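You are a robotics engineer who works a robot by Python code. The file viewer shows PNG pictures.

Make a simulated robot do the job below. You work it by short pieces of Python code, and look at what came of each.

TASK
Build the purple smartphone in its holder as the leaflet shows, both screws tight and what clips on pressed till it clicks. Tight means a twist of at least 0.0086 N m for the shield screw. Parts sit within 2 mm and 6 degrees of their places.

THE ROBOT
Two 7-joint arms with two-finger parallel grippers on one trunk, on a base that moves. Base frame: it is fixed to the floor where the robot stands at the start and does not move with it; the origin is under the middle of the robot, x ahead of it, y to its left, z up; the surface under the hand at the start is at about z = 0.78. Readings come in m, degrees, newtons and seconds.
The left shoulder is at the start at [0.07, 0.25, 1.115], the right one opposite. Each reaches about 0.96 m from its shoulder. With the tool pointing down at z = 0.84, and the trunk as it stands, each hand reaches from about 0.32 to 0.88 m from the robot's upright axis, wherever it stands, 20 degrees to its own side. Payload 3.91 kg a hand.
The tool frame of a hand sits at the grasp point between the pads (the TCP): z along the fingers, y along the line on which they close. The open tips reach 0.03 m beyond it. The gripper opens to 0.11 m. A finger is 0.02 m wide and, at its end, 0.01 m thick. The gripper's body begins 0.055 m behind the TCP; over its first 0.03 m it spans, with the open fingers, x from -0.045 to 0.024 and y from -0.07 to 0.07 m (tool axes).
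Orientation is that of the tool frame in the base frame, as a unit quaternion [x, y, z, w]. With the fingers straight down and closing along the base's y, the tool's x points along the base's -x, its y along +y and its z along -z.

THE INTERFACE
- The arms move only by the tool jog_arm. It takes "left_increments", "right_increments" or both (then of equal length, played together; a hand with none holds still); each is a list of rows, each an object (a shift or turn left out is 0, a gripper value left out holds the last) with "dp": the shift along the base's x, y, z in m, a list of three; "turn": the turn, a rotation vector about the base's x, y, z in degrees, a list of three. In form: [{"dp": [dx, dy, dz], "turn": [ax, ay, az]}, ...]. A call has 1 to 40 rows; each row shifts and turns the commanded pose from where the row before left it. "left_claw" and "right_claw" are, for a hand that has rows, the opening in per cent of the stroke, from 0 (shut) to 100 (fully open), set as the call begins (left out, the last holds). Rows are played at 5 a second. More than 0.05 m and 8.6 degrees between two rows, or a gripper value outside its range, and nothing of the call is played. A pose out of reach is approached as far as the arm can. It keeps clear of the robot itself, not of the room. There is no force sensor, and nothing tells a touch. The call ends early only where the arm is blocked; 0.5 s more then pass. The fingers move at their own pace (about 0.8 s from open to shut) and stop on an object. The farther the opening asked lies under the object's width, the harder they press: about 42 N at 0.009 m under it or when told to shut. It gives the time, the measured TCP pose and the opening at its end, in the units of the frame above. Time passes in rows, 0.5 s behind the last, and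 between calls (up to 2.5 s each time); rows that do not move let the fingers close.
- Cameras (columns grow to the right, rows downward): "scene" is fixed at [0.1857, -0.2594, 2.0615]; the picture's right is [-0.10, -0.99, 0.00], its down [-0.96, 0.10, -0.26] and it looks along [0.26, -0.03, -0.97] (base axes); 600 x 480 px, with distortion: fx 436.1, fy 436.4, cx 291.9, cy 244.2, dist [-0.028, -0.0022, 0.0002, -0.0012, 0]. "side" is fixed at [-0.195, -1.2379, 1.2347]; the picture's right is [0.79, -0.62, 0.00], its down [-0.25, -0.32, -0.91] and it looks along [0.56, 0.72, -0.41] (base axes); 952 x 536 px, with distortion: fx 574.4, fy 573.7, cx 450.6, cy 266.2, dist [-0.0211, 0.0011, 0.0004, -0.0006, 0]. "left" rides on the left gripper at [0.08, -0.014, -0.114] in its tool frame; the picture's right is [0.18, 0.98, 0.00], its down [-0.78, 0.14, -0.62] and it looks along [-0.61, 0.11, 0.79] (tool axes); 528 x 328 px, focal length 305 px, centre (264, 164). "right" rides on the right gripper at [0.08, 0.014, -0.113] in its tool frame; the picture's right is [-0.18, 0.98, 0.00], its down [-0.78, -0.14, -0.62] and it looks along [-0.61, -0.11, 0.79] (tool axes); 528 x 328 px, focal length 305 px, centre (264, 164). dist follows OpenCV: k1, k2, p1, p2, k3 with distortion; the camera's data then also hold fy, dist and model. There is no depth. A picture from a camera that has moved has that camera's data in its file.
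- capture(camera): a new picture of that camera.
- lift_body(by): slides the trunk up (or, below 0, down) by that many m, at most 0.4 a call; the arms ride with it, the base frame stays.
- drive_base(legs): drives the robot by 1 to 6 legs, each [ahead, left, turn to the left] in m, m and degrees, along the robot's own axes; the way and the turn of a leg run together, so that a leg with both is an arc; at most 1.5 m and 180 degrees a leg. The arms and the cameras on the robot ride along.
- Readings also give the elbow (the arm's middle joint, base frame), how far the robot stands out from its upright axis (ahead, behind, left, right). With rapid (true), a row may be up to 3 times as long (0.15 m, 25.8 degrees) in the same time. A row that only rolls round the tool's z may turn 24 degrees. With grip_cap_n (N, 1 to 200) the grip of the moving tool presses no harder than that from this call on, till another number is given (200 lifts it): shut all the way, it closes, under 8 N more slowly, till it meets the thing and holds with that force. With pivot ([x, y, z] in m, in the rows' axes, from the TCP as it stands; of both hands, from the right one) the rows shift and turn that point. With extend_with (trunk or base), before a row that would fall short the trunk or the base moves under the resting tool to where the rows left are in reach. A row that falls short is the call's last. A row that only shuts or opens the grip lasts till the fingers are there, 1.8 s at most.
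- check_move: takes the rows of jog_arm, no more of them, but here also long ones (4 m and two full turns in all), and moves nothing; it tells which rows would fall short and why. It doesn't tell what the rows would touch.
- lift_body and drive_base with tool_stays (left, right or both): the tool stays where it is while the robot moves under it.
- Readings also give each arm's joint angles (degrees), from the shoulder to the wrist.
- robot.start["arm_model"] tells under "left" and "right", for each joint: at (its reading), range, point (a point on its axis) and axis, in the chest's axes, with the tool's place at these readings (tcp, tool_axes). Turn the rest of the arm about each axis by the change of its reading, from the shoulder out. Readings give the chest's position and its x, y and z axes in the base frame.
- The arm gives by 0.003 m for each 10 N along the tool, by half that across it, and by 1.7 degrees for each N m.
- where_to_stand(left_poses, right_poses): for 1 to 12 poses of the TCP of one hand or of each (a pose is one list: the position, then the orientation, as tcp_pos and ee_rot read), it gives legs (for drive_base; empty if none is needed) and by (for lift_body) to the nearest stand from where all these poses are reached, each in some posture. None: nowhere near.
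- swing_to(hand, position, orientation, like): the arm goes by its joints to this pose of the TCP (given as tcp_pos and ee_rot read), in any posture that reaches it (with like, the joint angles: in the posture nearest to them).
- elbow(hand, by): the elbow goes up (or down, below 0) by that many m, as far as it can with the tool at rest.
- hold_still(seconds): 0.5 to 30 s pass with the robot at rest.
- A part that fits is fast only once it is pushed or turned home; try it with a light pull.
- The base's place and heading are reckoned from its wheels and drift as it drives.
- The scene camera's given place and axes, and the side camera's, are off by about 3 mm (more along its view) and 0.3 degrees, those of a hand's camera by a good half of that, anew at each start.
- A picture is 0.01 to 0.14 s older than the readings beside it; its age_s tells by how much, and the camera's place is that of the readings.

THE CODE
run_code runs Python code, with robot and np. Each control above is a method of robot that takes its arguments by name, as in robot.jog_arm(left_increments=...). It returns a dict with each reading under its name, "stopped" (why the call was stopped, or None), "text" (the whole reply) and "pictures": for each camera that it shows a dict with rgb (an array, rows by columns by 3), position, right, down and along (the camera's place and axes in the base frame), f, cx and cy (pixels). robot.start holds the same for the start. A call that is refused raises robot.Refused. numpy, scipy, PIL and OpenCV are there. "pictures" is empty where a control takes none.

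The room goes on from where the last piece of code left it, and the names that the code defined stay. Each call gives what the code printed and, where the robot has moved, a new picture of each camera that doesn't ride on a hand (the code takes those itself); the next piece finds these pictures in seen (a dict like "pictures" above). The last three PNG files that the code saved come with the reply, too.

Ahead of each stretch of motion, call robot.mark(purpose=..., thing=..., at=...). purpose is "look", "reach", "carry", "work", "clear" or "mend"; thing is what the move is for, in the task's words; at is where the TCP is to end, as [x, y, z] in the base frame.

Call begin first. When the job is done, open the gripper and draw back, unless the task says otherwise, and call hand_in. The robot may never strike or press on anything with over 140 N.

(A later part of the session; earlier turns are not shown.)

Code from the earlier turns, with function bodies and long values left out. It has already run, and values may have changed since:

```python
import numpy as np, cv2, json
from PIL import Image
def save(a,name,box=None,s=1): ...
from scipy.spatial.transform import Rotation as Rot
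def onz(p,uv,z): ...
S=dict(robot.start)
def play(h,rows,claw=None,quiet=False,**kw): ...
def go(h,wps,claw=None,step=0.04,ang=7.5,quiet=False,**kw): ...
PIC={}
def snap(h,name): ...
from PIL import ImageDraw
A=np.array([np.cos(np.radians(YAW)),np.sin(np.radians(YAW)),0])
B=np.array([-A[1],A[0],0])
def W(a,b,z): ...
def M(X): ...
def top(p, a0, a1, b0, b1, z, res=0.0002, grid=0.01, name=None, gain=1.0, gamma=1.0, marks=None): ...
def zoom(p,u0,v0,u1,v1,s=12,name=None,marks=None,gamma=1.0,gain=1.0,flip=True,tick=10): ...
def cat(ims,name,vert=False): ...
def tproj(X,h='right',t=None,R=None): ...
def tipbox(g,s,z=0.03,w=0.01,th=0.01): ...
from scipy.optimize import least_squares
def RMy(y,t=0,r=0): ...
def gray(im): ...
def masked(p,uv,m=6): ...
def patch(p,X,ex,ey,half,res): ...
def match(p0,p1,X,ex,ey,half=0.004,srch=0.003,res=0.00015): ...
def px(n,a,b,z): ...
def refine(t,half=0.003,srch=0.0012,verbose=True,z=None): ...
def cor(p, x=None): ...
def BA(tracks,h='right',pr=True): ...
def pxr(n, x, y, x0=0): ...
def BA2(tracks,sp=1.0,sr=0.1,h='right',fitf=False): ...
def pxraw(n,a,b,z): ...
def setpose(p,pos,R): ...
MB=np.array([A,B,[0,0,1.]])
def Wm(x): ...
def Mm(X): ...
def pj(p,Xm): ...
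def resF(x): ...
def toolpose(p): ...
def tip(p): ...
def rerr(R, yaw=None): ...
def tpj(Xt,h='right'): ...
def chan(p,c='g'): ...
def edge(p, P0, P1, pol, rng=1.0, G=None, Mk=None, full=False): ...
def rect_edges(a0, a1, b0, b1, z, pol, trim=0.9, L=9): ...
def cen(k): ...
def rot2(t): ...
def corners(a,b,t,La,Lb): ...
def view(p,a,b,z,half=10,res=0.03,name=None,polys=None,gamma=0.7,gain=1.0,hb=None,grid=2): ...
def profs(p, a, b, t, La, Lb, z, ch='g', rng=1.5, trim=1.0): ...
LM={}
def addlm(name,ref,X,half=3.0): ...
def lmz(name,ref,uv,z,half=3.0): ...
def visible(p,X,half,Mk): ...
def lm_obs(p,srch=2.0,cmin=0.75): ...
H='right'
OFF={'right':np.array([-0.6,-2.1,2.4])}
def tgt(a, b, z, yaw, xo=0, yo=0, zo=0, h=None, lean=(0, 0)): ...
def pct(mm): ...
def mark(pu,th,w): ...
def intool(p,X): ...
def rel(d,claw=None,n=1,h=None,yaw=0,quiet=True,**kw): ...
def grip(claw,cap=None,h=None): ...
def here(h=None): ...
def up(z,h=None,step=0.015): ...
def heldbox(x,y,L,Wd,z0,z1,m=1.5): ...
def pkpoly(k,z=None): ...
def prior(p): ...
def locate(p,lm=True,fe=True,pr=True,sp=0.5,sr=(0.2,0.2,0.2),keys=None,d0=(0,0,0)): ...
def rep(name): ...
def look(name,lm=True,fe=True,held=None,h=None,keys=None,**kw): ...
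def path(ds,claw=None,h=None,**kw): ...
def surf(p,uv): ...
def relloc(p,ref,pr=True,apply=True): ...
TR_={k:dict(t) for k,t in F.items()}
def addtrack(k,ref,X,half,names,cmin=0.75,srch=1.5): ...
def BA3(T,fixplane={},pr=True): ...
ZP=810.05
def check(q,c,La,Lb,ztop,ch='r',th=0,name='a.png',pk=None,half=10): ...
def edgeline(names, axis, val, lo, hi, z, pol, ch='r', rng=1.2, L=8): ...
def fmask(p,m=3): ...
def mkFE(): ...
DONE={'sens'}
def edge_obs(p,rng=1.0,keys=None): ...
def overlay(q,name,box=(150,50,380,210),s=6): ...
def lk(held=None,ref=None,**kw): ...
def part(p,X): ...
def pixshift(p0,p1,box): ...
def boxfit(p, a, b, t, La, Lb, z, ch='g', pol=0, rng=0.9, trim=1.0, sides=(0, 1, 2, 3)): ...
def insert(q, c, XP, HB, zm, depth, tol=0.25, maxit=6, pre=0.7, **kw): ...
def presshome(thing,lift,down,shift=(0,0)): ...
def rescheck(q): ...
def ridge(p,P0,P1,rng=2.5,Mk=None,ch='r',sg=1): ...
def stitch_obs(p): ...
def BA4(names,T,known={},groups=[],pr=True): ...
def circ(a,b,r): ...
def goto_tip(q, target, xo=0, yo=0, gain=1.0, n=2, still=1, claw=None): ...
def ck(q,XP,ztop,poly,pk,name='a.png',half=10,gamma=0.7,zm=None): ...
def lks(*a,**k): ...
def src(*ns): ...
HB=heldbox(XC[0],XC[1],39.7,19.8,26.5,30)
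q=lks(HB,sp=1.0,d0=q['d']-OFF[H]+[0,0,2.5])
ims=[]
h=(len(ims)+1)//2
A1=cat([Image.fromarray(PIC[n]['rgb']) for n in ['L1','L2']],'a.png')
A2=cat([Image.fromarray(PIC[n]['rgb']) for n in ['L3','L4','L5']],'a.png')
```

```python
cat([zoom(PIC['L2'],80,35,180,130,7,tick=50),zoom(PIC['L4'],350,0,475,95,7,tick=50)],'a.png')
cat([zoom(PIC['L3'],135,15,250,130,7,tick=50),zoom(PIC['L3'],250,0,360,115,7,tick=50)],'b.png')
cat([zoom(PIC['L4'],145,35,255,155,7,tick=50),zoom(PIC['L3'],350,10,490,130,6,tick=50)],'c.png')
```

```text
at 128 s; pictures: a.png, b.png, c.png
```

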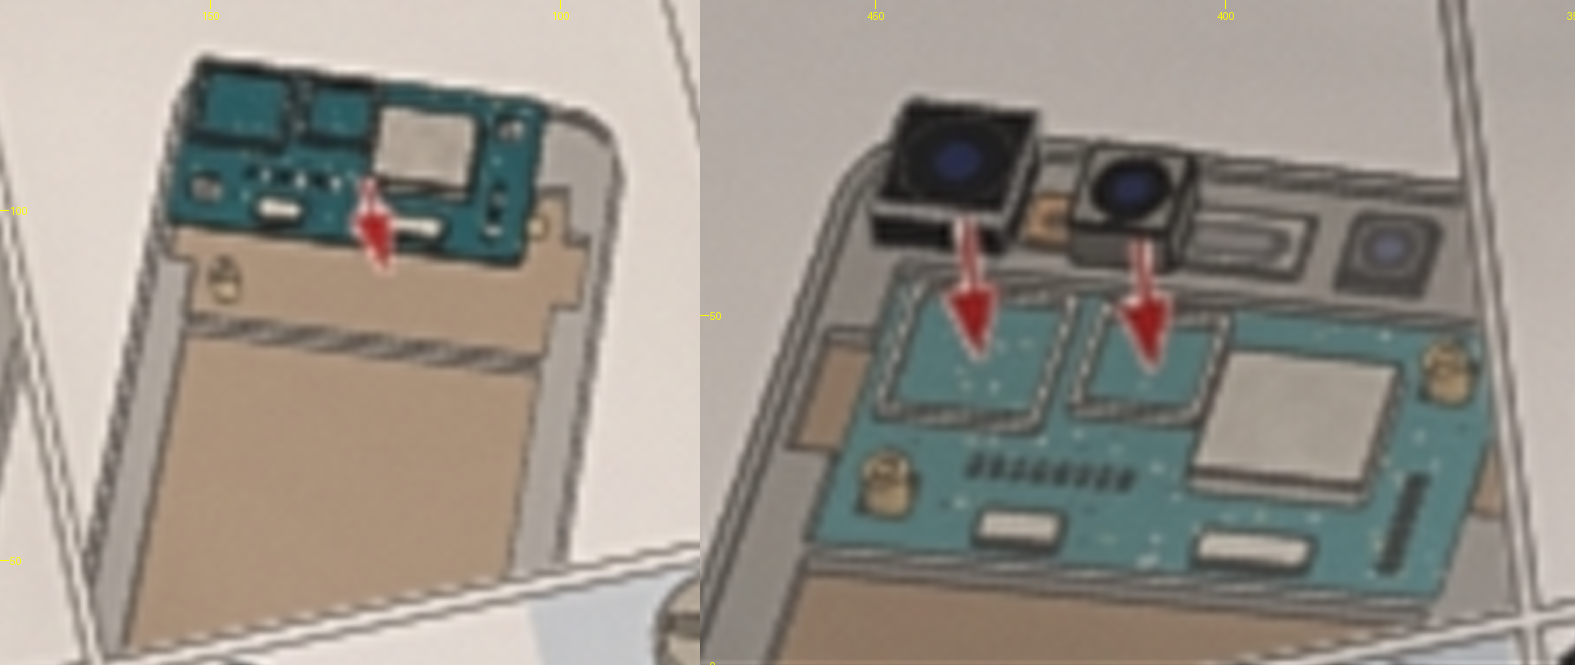

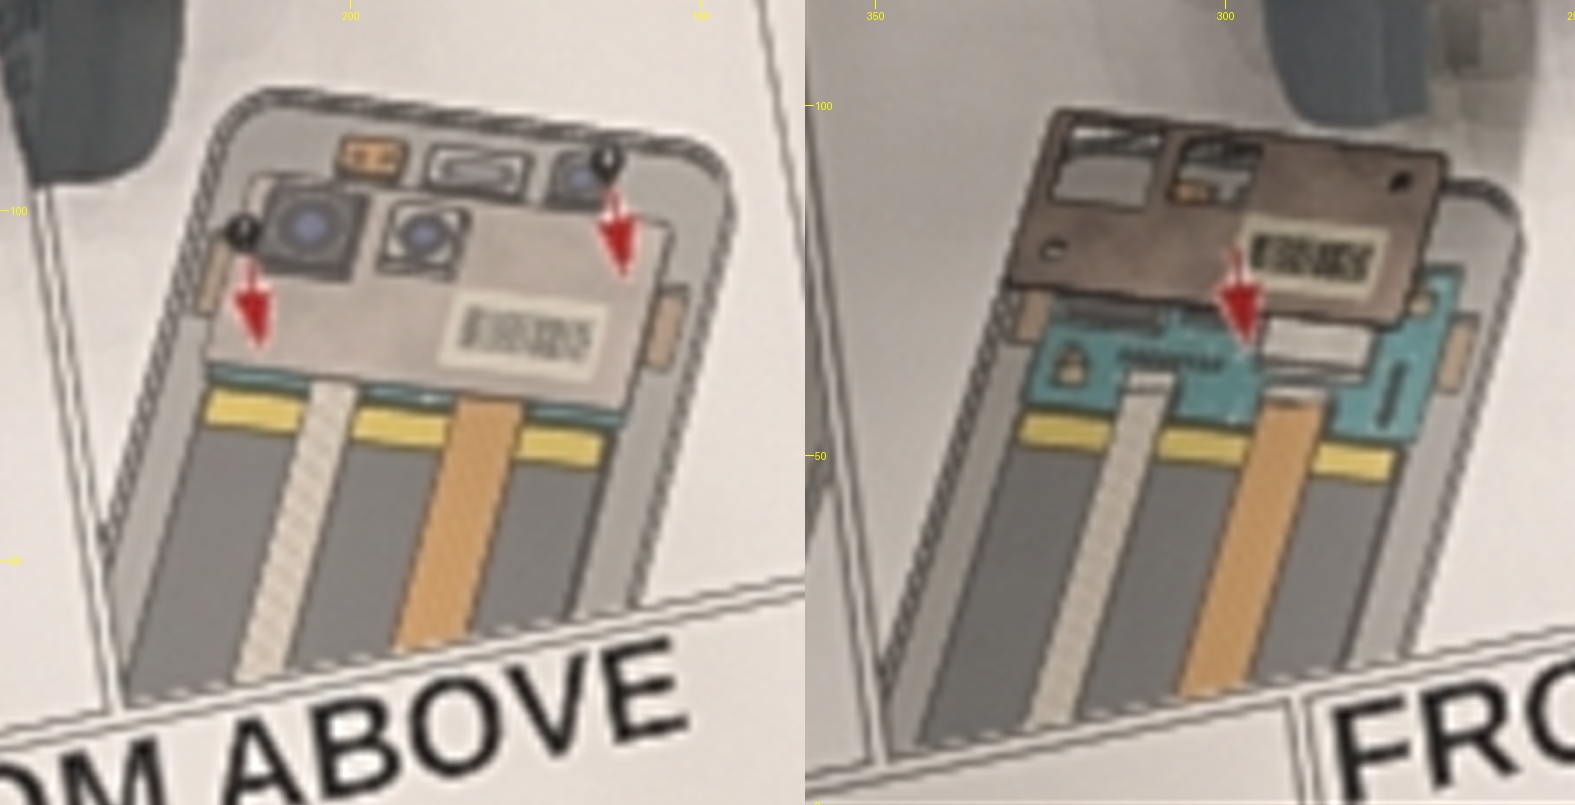

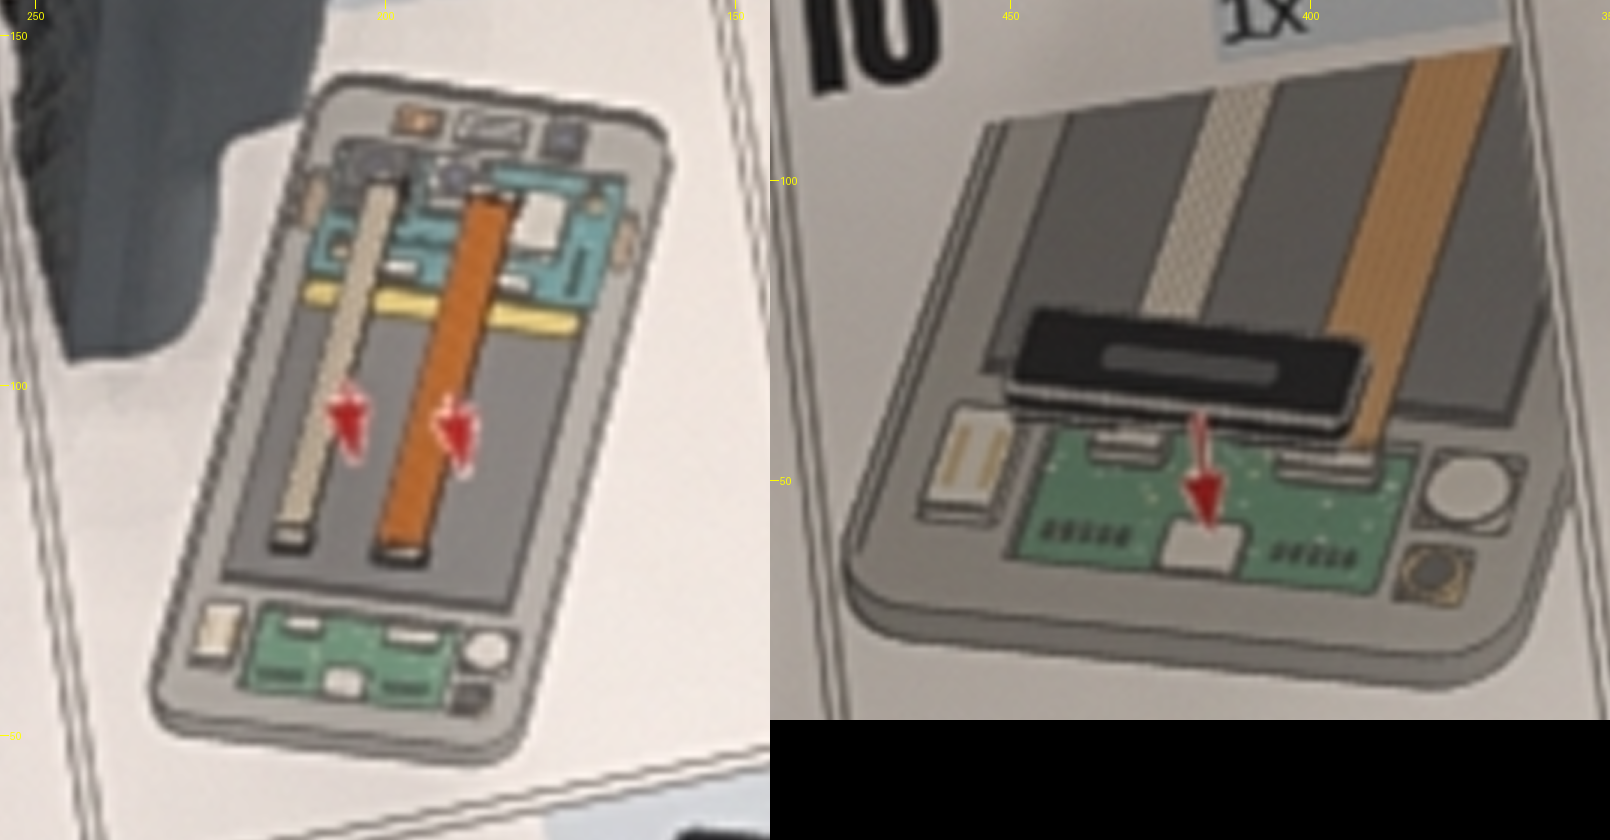

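```python
DONE.add('chg'); mkFE()
robot.mark(purpose='clear',thing='charging board',at=[round(float(x),4) for x in up(818)[0]])
path([(0,0,5),(2,2,7)])
OFF[H]=np.array([2.4,-2.3,2.0])
w=tgt(568.5,246.05,798.0,-89.8)
mark('reach','main board',tgt(568.5,246.05,795.8,-89.8))
go(H,[tgt(520,135,826,-90,lean=(-4,0)),tgt(566,238,815,-89.8),tgt(568.5,246.05,805,-89.8)+(0.012,),w+(0.007,)],claw=pct(40),grip_cap_n=8)
q=lks(fe=False,sp=1.0); print([l[0] for l in q['lo']])
save(q['rgb'],'a.png',s=2)
view(q,568.6,246,797.1,24,0.07,'c.png',[corners(568.6,246,0,31.8,58.6)],hb=40)
```

```text
right t 130.5 pos [0.6105 0.1055 0.8268] err mm [ 1.5 -0.6  0.8] rot err [-0.07  0.09  0.04] gap 0.04 stopped None
  p67 tip [568.67 246.07 797.  ] yaw,lean [-89.65   0.35   0.05] slack [ 0.17  0.02 -1.  ] lm 9 edges 0 res 0.27
['mhole', 'mc1', 'ms1', 'ms2', 'mres', 'mcan', 'post1', 'mbs1', 'mlow']
at 131 s; pictures: scene, side, a.png, c.png
```

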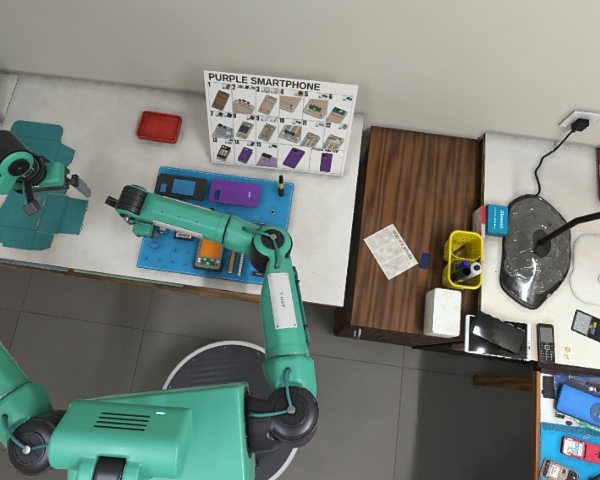

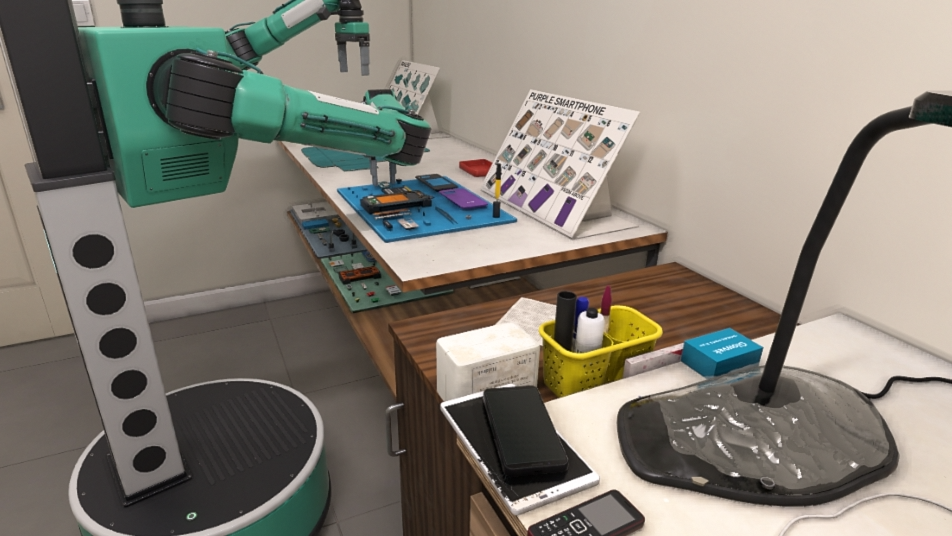

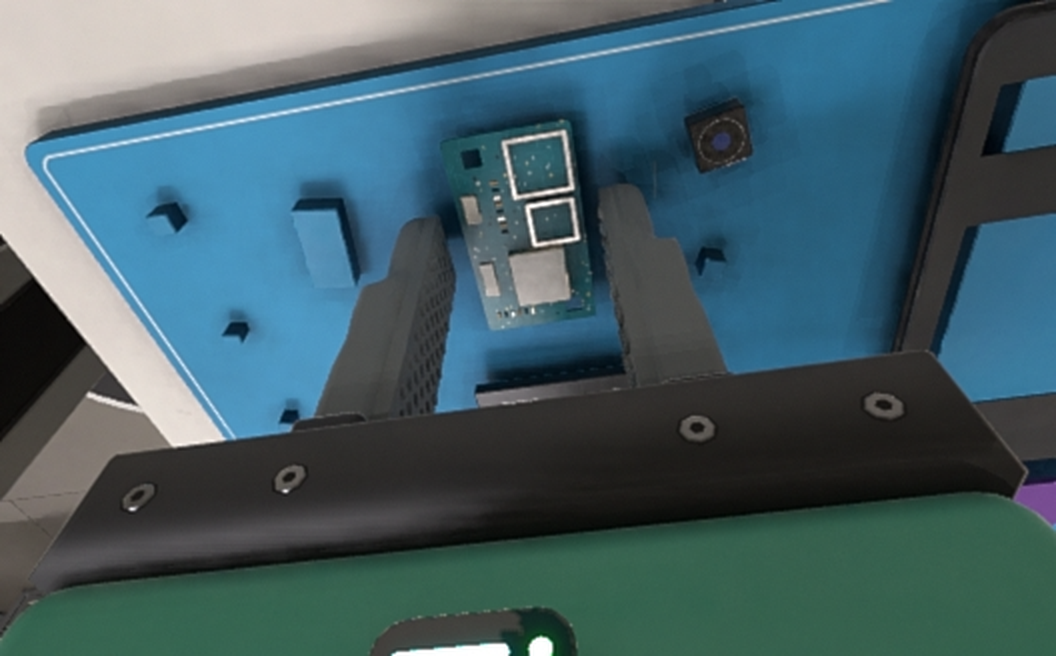

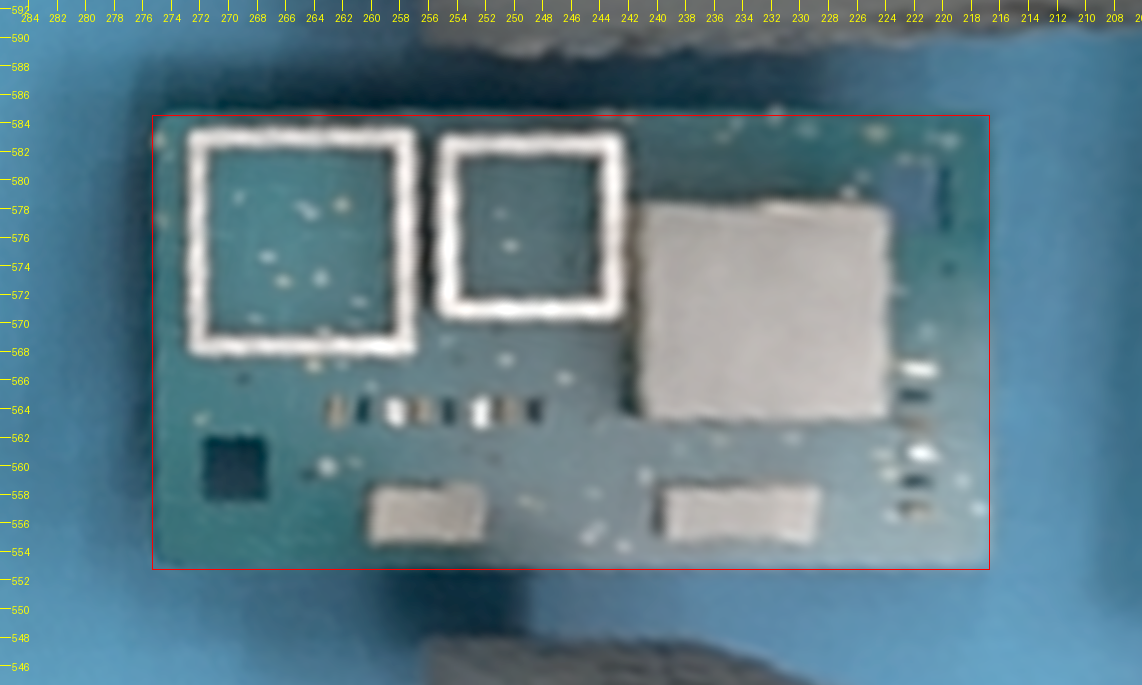

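```python
names=['N1','N2','p53','p54','p67']
for k,X,hf in [('mb1',(577.8,263.6,797.1),2.5),('mb2',(573.5,265.5,797.1),2.5),('mb3',(576.5,250.3,797.1),2),('mb4',(560,262.8,797.1),1.8),('mb5',(556,244,797.1),2.2),('mb6',(583,232.5,797.1),2.5)]:
    addtrack(k,'p54',X,hf,names,cmin=0.65)
for k in ['mhole','mc1','ms1','ms2','mres','mcan','post1','cs1','cs2','cres','bli']:
    if k in LM: X,ref,hf=LM[k]; addtrack(k,ref,X,hf,names)
X=Mm(onz(q,(360.5,70),0.802)); print(X); addtrack('bcam','p67',X,3,names,cmin=0.6,srch=3)
T={k:v for k,v in TR_.items()}
Xs,st_=BA4(names+['N3','s12','p11'],T)
cat([view(PIC[n],Xs['bcam'][0],Xs['bcam'][1],Xs['bcam'][2],12,0.05) for n in('p67','p54','p53')],'a.png')
```

```text
mb1 ['p54', 'N1', 'N2', 'p53', 'p67']; mb2 ['p54', 'N1', 'N2', 'p53', 'p67']; mb3 ['p54', 'N2', 'p53', 'p67']; mb4 ['p54', 'N1', 'N2', 'p53', 'p67']; mb5 ['p54', 'N1', 'N2', 'p53', 'p67']; mb6 ['p54', 'N2', 'p53', 'p67']; mhole ['N2', 'N1', 's12', 'p53', 'p54', 'p67']; mc1 ['N2', 'N1', 's12', 'p11', 'p53', 'p54', 'p67']; ms1 ['N2', 's12', 'p53', 'p54', 'p67']; ms2 ['N2', 's12', 'p11', 'p53', 'p54', 'p67']; mres ['N2', 'N1', 's12', 'p11', 'p53', 'p54', 'p67']; mcan ['N2', 's12', 'p11', 'p53', 'p54', 'p67']; post1 ['N3', 'N1', 'p67']; bli ['N3', 's12', 'p11', 'p53']; [618.7893 265.5544 802.    ]
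bcam ['p67', 'p53', 'p54']; N1 [ 0.03  0.96 -0.92 -0.55 -0.03 -0.11] 20 tip [497.03 205.96 827.08]
N2 [ 0.49 -1.47 -0.14 -0.08  0.35  0.7 ] 12 tip [473.99 267.53 809.86]
p53 [-0.93  1.11 -0.26 -0.08 -0.09  0.19] 11 tip [509.17 250.71 805.74]
p54 [-0.28 -0.72 -0.31 -0.19 -0.01  0.17] 11 tip [509.92 248.78 795.59]
p67 [ 0.23  0.31 -0.37 -0.03 -0.29  0.1 ] 20 tip [568.73 246.36 797.63]
N3 [ 0.62  0.14 -0.74 -0.34  0.05 -0.22] 11 tip [513.92 182.31 810.26]
s12 [ 0.76  0.36 -0.15 -0.21 -0.04 -0.03] 3 tip [603.35  91.42 821.25]
p11 [-0.01  0.26  3.31 -0.09  0.24 -0.07] 2 tip [608.42  75.75 810.58]
stitch {'L': np.float64(286.26), 'N': np.float64(448.39)} cost 103.4 661
cusb [504.53 249.31 798.09] 0.3 3 | cc1 [518.13 259.14 798.2 ] 0.3 3 | cc2 [515.53 237.38 798.33] 0.1 2 | cres [507.27 263.4  797.44] 0.2 3 | mhole [559.17 270.   797.27] 0.3 6 | mc1 [556.88 256.38 797.89] 0.1 7 | ms1 [576.19 265.02 798.76] 0.1 5 | ms2 [577.04 249.   798.67] 0.1 6 | mres [563.36 255.86 797.43] 0.2 7 | mcan [571.26 233.32 799.72] 0.6 6 | post1 [473.64 226.69 796.28] 0.5 3 | spk2 [467.74 179.7  788.8 ] 0.1 2 | scr4 [450.44 122.62 788.95] 0.2 2 | bbar [556.37 184.29 800.28] 0.0 3 | bion [600.66 165.54 800.25] 0.0 3 | bli [587.19 185.08 800.24] 0.1 4 | cs1 [512.5  257.24 797.02] 0.1 3 | cs2 [517.94 248.64 797.07] 0.2 3 | cs3 [511.76 246.52 796.98] 0.3 3 | cs4 [511.28 237.99 796.97] 0.2 3 | cs5 [505.54 256.94 796.79] 0.1 3 | mb1 [577.77 263.58 796.96] 0.2 5 | mb2 [573.46 265.52 797.08] 0.1 5 | mb3 [576.49 250.31 797.07] 0.1 4 | mb4 [560.   262.83 797.1 ] 0.1 5 | mb5 [556.07 243.92 796.96] 0.1 5 | mb6 [582.77 232.78 797.48] 0.2 4 | bcam [618.91 265.73 802.44] 0.1 3 |
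at 131 s; pictures: a.png
```

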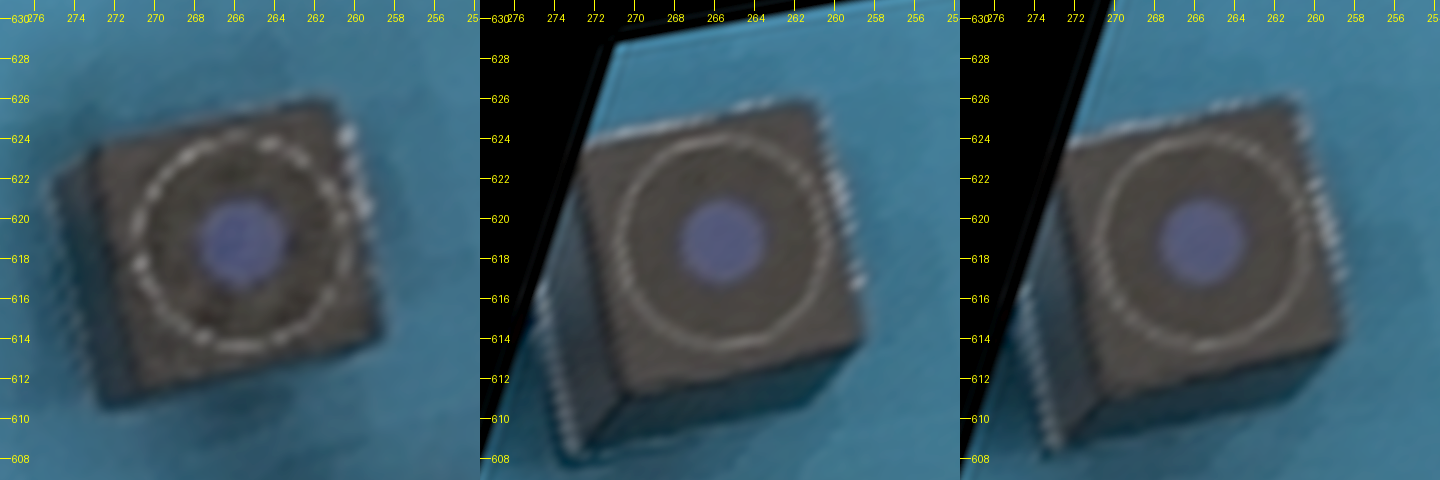

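```python
addlm('bcam','p67',Xs['bcam'],5); LM['post1']=(Xs['post1'],)+LM['post1'][1:]
MB_={k:Xs[k].copy() for k in Xs if k[0]=='m'}
OFF[H]=q['d'].copy()
path([(-0.1,-0.2,-1.95)],claw=pct(35.5))
q=lks(fe=False,sp=0.4); pre=q
dz=795.7-tip(q)[2]
if abs(dz)>0.35: print('dz',dz)
else:
    grip(0,8)
    q=lks(fe=False,sp=0.4,d0=q['d']-OFF[H])
    view(q,568.6,246,797.1,24,0.07,'c.png',[corners(568.6,246,0,31.8,58.6)],hb=40)
```

```text
p68 tip [568.55 246.26 795.56] yaw,lean [-89.61  -0.06   0.01] slack [-0.08  0.09 -0.13] lm 9 edges 0 res 0.32
 gap 0.0314 t 133.0
  p69 tip [568.86 246.43 795.25] yaw,lean [-89.68  -0.5   -0.08] slack [ 0.23  0.27 -0.44] lm 5 edges 0 res 0.62
at 134 s; pictures: scene, side, c.png
```

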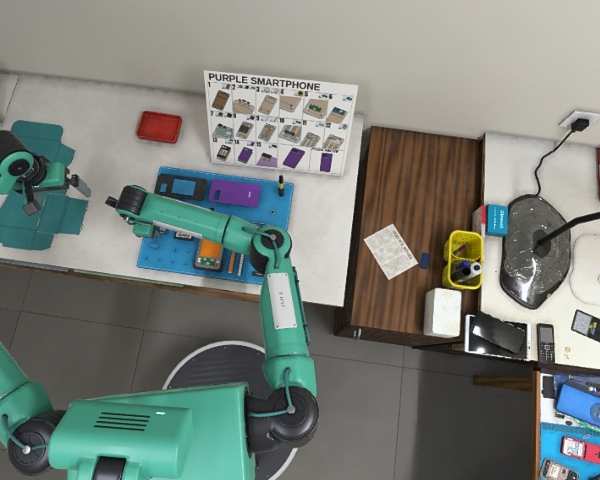

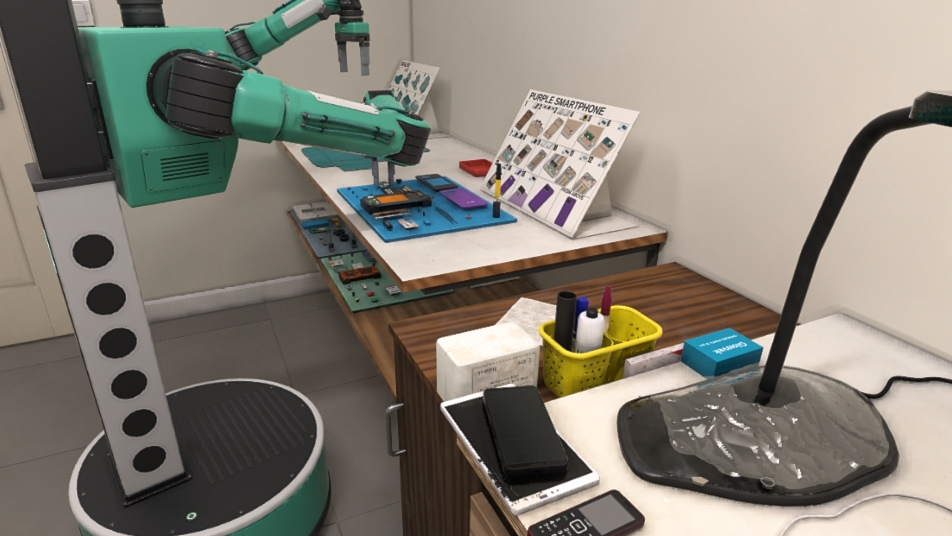

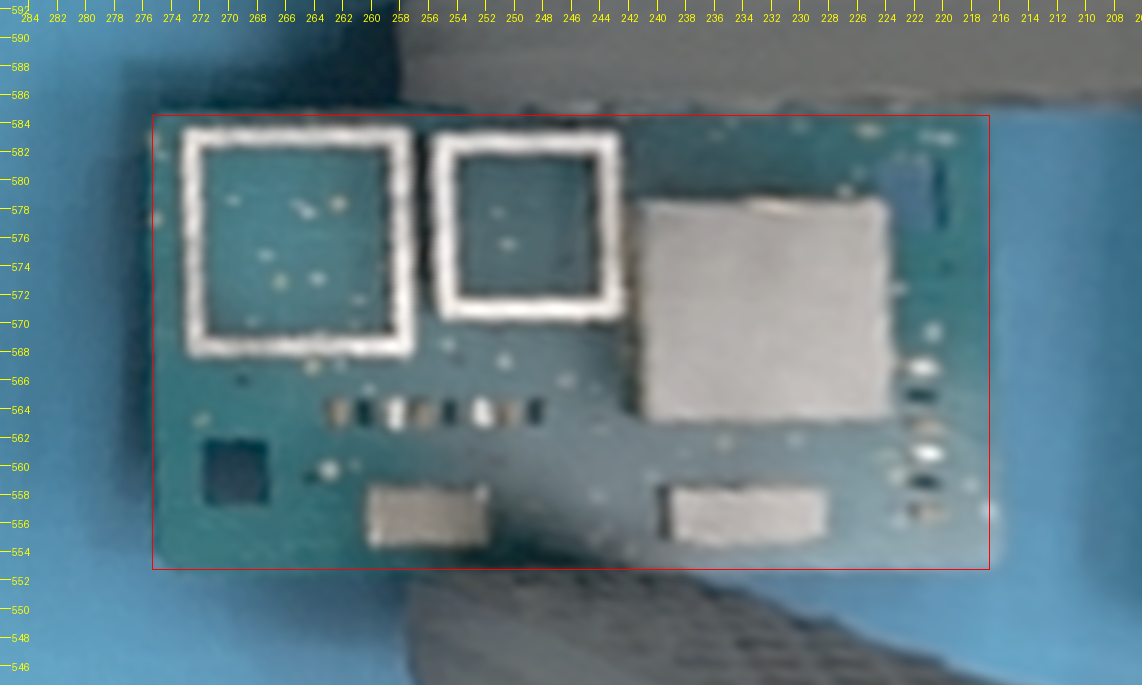

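```python
for k in ['mhole','mc1','ms1','ms2','mres','mcan','mbs1','mlow']: LM.pop(k,None)
HB=heldbox(0,0,58.6,31.8,25,30); pre['held']=HB; q['held']=HB
relloc(q,pre)
def objpose(p,ref,pts,C,T0=None,sp=(1,1,0.5),sr=3,srch=2.0,pr=True,cmin=0.6):
    # rigid motion (about C, mat frame) of a thing between picture ref and picture p
    C=np.array(C,float); R0,t0=T0 if T0 is not None else (Rot.identity(),np.zeros(3)); Mk=fmask(p,0)
    x=np.zeros(6)
    def T(x): return Rot.from_rotvec(x[3:],degrees=True)*R0,t0+x[:3]
    for it in range(2):
        R,t=T(x); ob=[]
        for X,hf in pts:
            X=np.array(X,float); Y=C+t+R.apply(X-C)
            if not visible(p,Y,hf*0.8,Mk): continue
            res=0.00008; n=int(round((srch if it==0 else 0.8)/1000/res)); ex,ey=Wm(R.apply([0,-1,0]))*1000,Wm(R.apply([-1,0,0]))*1000
            a=cv2.GaussianBlur(patch(ref,Wm(X),-B,-A,hf/1000,res).astype('f4'),(0,0),2); b=cv2.GaussianBlur(patch(p,Wm(Y),ex,ey,hf/1000+n*res,res).astype('f4'),(0,0),2)
            cc=cv2.matchTemplate(b,a,cv2.TM_CCOEFF_NORMED); j,i=np.unravel_index(cc.argmax(),cc.shape)
            if cc.max()>cmin and 0<i<2*n and 0<j<2*n: ob.append((X,pj(p,Mm(Wm(Y)+ex*(i-n)*res+ey*(j-n)*res))))
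        Xo=np.array([o[0] for o in ob]); U=np.array([o[1] for o in ob])
        def f(x):
            R,t=T(x); return np.r_[((pj(p,C+t+R.apply(Xo-C))-U)/0.15).ravel(),x[:3]/sp,x[3:]/sr]
        o=least_squares(f,x,loss='soft_l1'); x=o.x
    R,t=T(x); sd=np.sqrt(np.diag(np.linalg.inv(o.jac.T@o.jac)))
    if pr: print(' obj n',len(ob),'centre',(C+t).round(2),'rot(a,b,z)',R.as_rotvec(degrees=True).round(2),'sd',sd.round(2),'res',np.median(np.abs(o.fun[:-6])).round(2))
    return R,t
MP=[((559.8,269.7,797.05),3.2),((577.8,263.6,797.0),2.3),((573.5,265.5,797.05),2.3),((576.5,250.3,797.05),2),((560,262.8,797.05),1.8),((563.6,259,797.4),2.8),((563.6,251,797.4),2.8),((566,221.5,797.4),2.5),((559,221.5,797.4),2.8),((582.5,223,797.05),2.5),((583.5,272,798.75),2),((569,272,798.75),2),((569,258,798.75),2),((583,256,798.75),2.5),((571.5,254.5,798.75),1.8),((583,244,798.75),1.8),((556.9,256.5,798.2),3),((556.9,229.5,798.2),3),((564.5,225.5,799.7),1.8),((566.5,248.5,797.05),2.5),((561.7,233,797.05),3)]
CM=np.array([568.6,246.0,797.05])
Rm,tm=objpose(q,pre,MP,CM)
```

```text
rel: n 45 med 0.96 tip [568.33 246.19 795.36] lean [-89.62  -0.18  -0.28] moved [-0.21 -0.06 -0.2 ] slack [-0.21 -0.06 -0.2 ]
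 obj n 18 centre [568.03 245.79 797.15] rot(a,b,z) [-0.38  2.13  0.23] sd [0.04 0.15 0.27 0.25 0.46 0.08] res 0.13
at 134 s; pictures: none, as the robot has not moved
```

```python
RMB=Rot.from_matrix(MB)
def inhand(q,R,Cw):
    # R: the thing's turn in the mat frame, Cw its centre
    x,Rt=toolpose(q); return (RMB*Rt).inv()*R, intool(q,Cw)
def objnow(q,G):
    x,Rt=toolpose(q); return RMB*Rt*G[0], part(q,G[1])
def tgtobj(G,C,R=None):
    R=R or Rot.identity(); Rt=RMB.inv()*R*G[0].inv()
    return Wm(np.array(C,float)-OFF[H])-Rt.apply(G[1]/1000),Rt
def fixobj(q,G,C,R=None,n=2,gain=(1,1,1),rg=(1,1,1),still=0,claw=None,dry=False):
    # rows that take the held thing from where it is seen to C,R
    R=R or Rot.identity(); Rn,Cn=objnow(q,G); rv=(R*Rn.inv()).as_rotvec(degrees=True)*rg; d=(np.array(C,float)-Cn)*gain
    arm=Cn-part(q,[0,0,0]); dt=d-(Rot.from_rotvec(rv,degrees=True).apply(arm)-arm)
    print('  move',d.round(2),'turn',rv.round(2))
    if not dry: play(H,[{'dp':(Wm(dt)/n).tolist(),'turn':(rv@MB/n).tolist()}]*n+[{'dp':[0,0,0]}]*still,claw,True)
G=inhand(q,Rm,CM+tm); print(G[1]); mpre=pre
RD=Rot.from_rotvec([0,0,-0.15],degrees=True); cm=np.array([589.85,76.05])
OFF[H]=np.array([2.8,-2.6,2.0])
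w=tgtobj(G,[*cm,816.5],RD); mark('carry','main board',tgtobj(G,[*cm,812.3],RD))
go(H,[up(803,step=0.008),tgtobj(G,[572,215,821],RD),tgtobj(G,[cm[0]-1,cm[1]+12,823],RD),w+(0.008,)])
q=lks(HB,sp=1.0); rescheck(q)
Rn,Cn=objnow(q,G); print(Cn.round(2),Rn.as_rotvec(degrees=True).round(2))
R2,t2=objpose(q,mpre,MP,CM,(Rn,Cn-CM),sp=(0.5,0.5,0.3),sr=1.5)
overlay(q,'a.png',(170,30,400,190),5)
cat([view(q,Cn[0],Cn[1],Cn[2],22,0.08,polys=[corners(Cn[0],Cn[1],0,31.8,58.6)],hb=40),view(q,*cm,ZP,22,0.08,polys=[pkpoly('main')[:,:2]],hb=40)],'b.png',True)
```

```text
[-0.4051 -0.309  28.2109]
right t 135.5 pos [ 0.5918 -0.0649  0.845 ] err mm [ 3.5 -1.8  2.3] rot err [-0.22  0.28 -0.17] gap 0.0314 stopped None
  p70 tip [590.47  76.52 814.77] yaw,lean [-90.12   1.91  -0.58] slack [0.25 0.06 0.05] lm 1 edges 77 res 0.71
{('bat', (0, -1)): (-0.21, 6), ('bat', (-1, 0)): (0.02, 12), ('bat', (0, 1)): (0.16, 14), ('rim', (1, 0)): (0.03, 4), ('rim', (0, -1)): (0.04, 8), ('rim', (-1, 0)): (-0.01, 10), ('rim', (0, 1)): (-0.06, 23)}
[590.1   76.14 816.55] [-0.66  0.04 -0.29]
 obj n 18 centre [590.11  76.25 816.72] rot(a,b,z) [-0.54 -0.13 -0.3 ] sd [0.04 0.14 0.24 0.23 0.43 0.08] res 0.32
at 136 s; pictures: scene, side, a.png, b.png
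```

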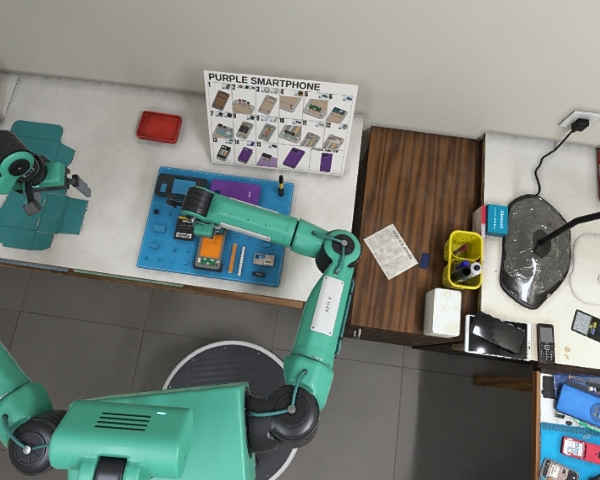

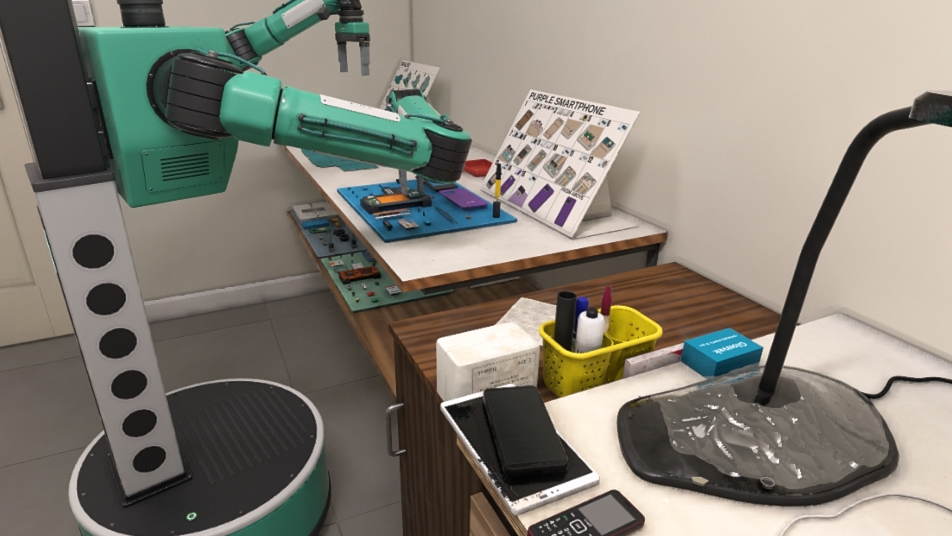

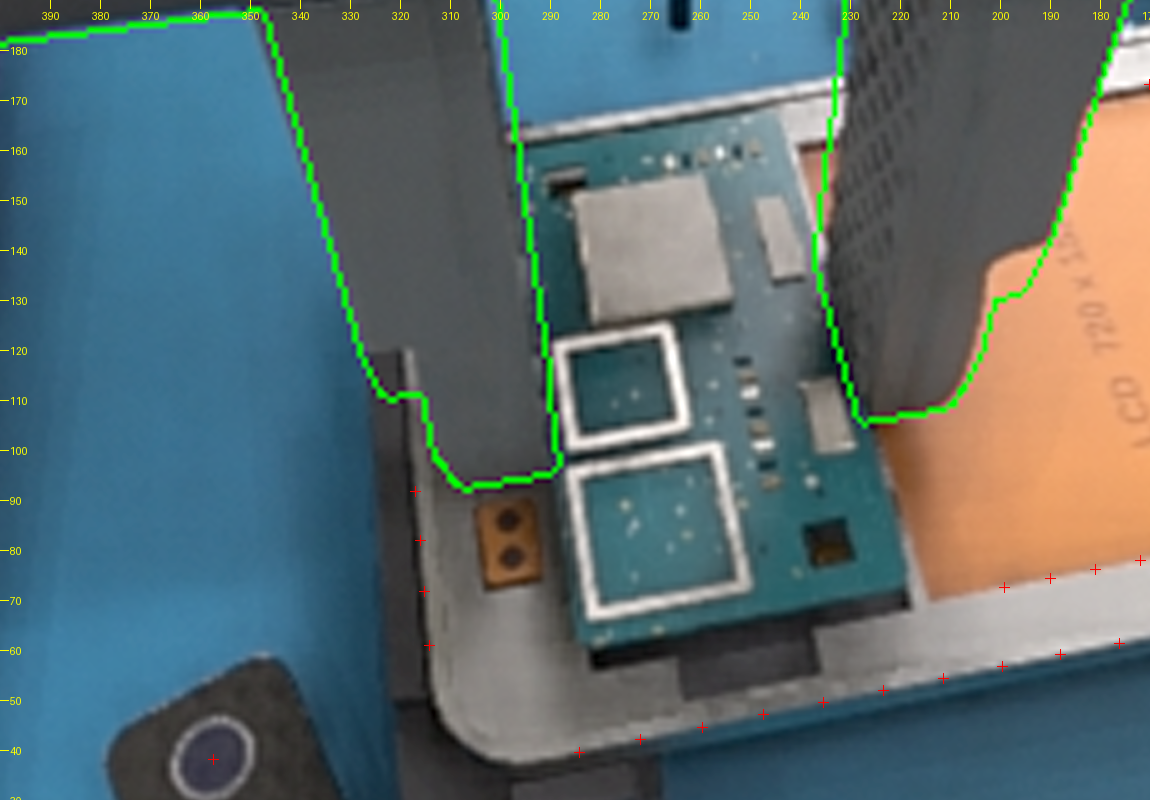

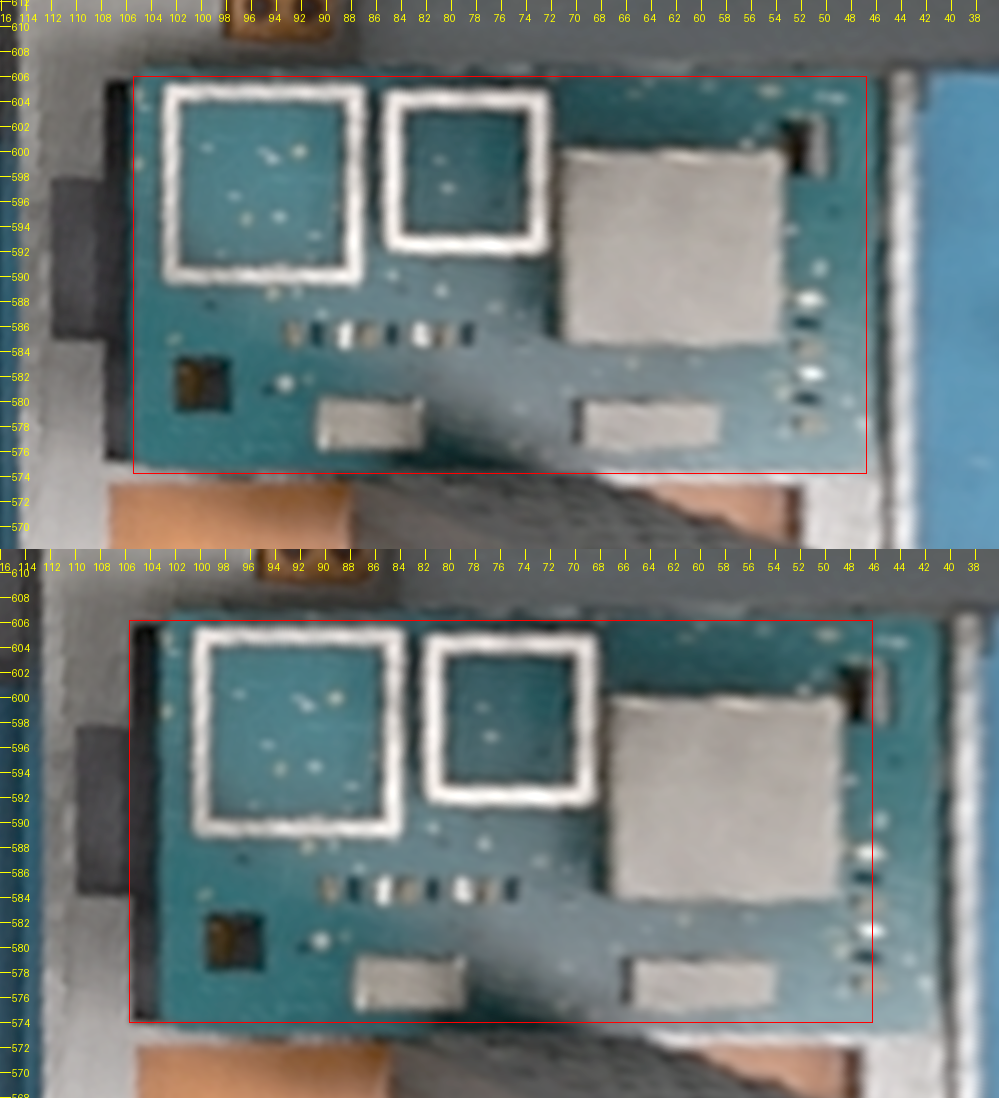

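```python
OFF[H]=q['d'].copy(); cm=np.array([589.85,76.2])
G=inhand(q,R2,CM+t2)
fixobj(q,G,[*cm,813.9],RD,still=1)
q=lks(HB,sp=0.6)
Rn,Cn=objnow(q,G); print(Cn.round(2),Rn.as_rotvec(degrees=True).round(2))
def mview(q,G,name='b.png'):
    Rn,Cn=objnow(q,G)
    cat([view(q,Cn[0],Cn[1],Cn[2],20,0.06,polys=[corners(Cn[0],Cn[1]-0.2,0,31.8,59)],hb=36),view(q,*cm,812.3,20,0.06,polys=[circ(580.9,99.85,1.9),circ(599.8,52,1.9)],hb=36)],name,True)
mview(q,G)
```

```text
move [-0.26 -0.05 -2.82] turn [0.54 0.13 0.15]
  p71 tip [590.3   76.66 811.85] yaw,lean [-89.66   1.79  -0.09] slack [ 0.09  0.17 -0.1 ] lm 1 edges 83 res 0.85
[589.94  76.37 813.8 ] [-0.07 -0.    0.18]
at 137 s; pictures: scene, side, b.png
```

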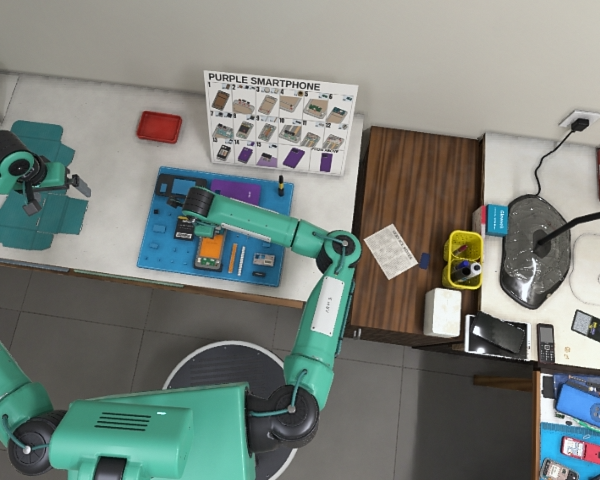

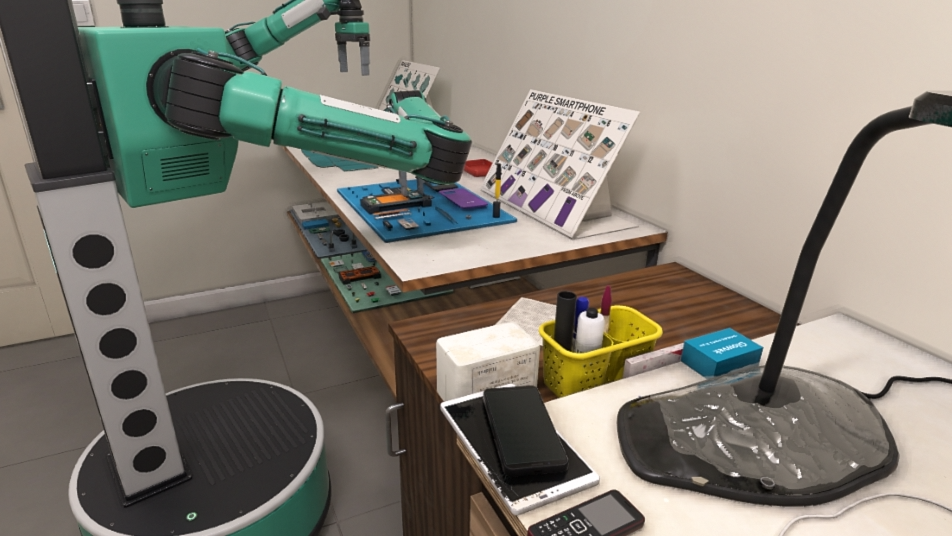

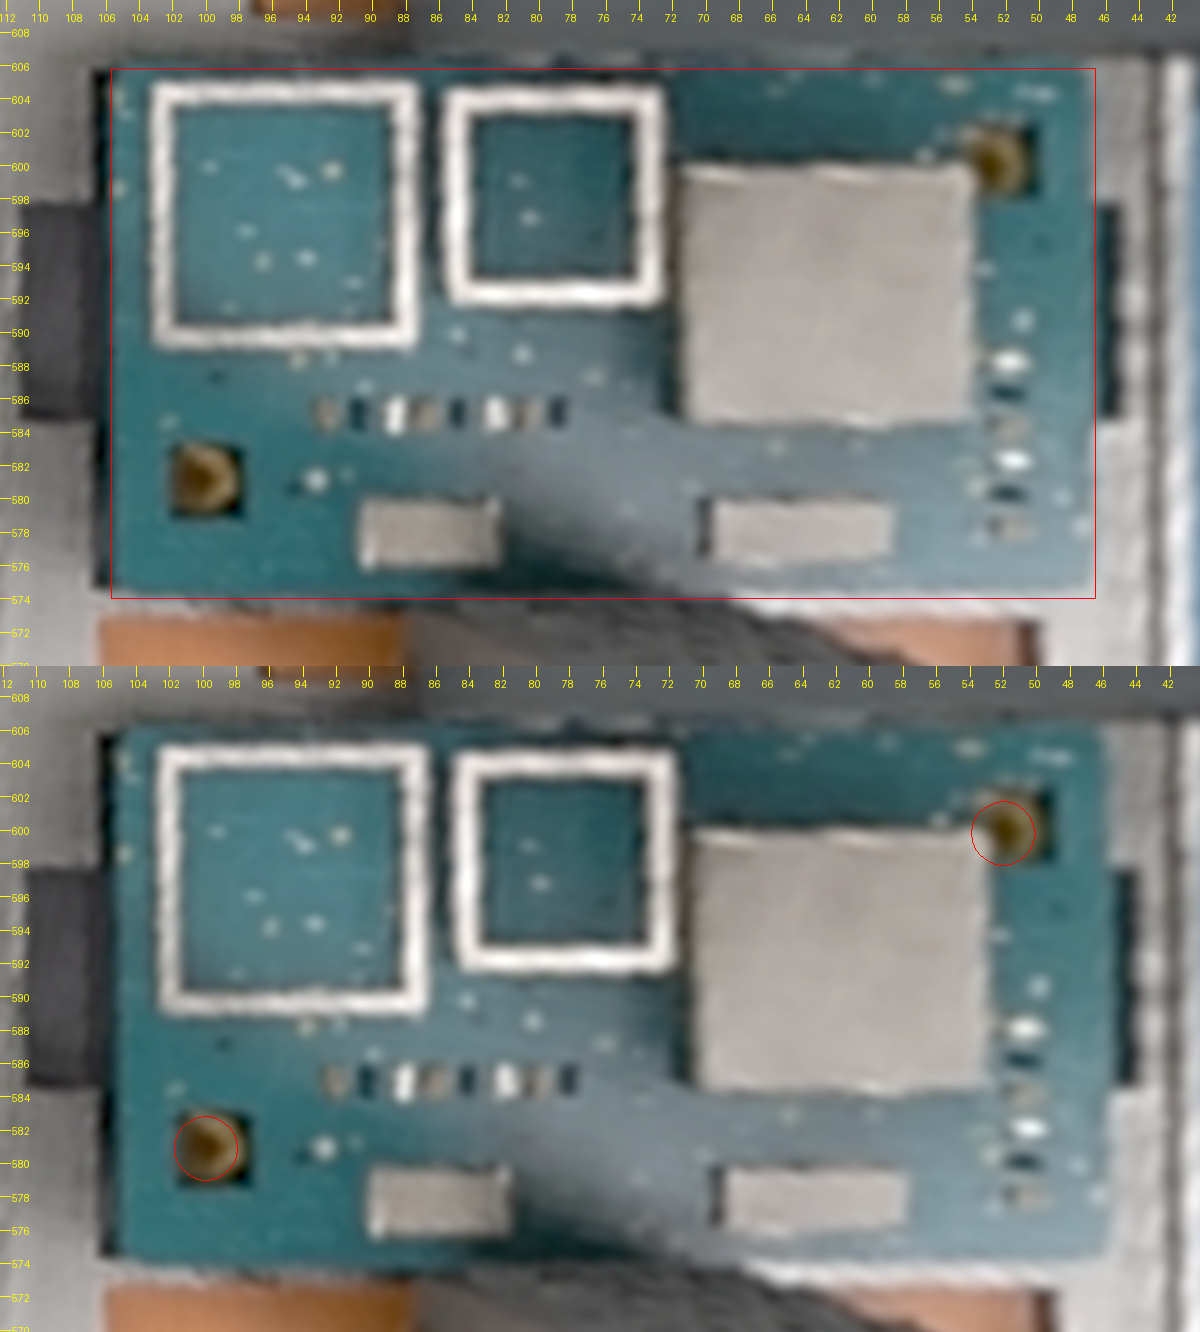

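```python
fixobj(q,G,[589.9,76.2,812.7],RD,n=2)
q=lks(HB,sp=0.6,d0=q['d']-OFF[H])
Rn,Cn=objnow(q,G); print(Cn.round(2),Rn.as_rotvec(degrees=True).round(2))
R2,t2=objpose(q,mpre,MP,CM,(Rn,Cn-CM),sp=(0.5,0.5,0.3),sr=1.5)
mview(q,G)
```

```text
move [-0.04 -0.17 -1.1 ] turn [ 0.07  0.   -0.33]
  p72 tip [590.24  76.26 810.89] yaw,lean [-90.17   1.69  -0.16] slack [ 0.06 -0.07  0.03] lm 1 edges 83 res 0.9
[589.88  75.97 812.84] [-0.12  0.09 -0.34]
 obj n 17 centre [589.87  76.02 812.91] rot(a,b,z) [-0.02 -0.03 -0.38] sd [0.04 0.13 0.24 0.24 0.46 0.09] res 0.24
at 138 s; pictures: scene, side, b.png
```

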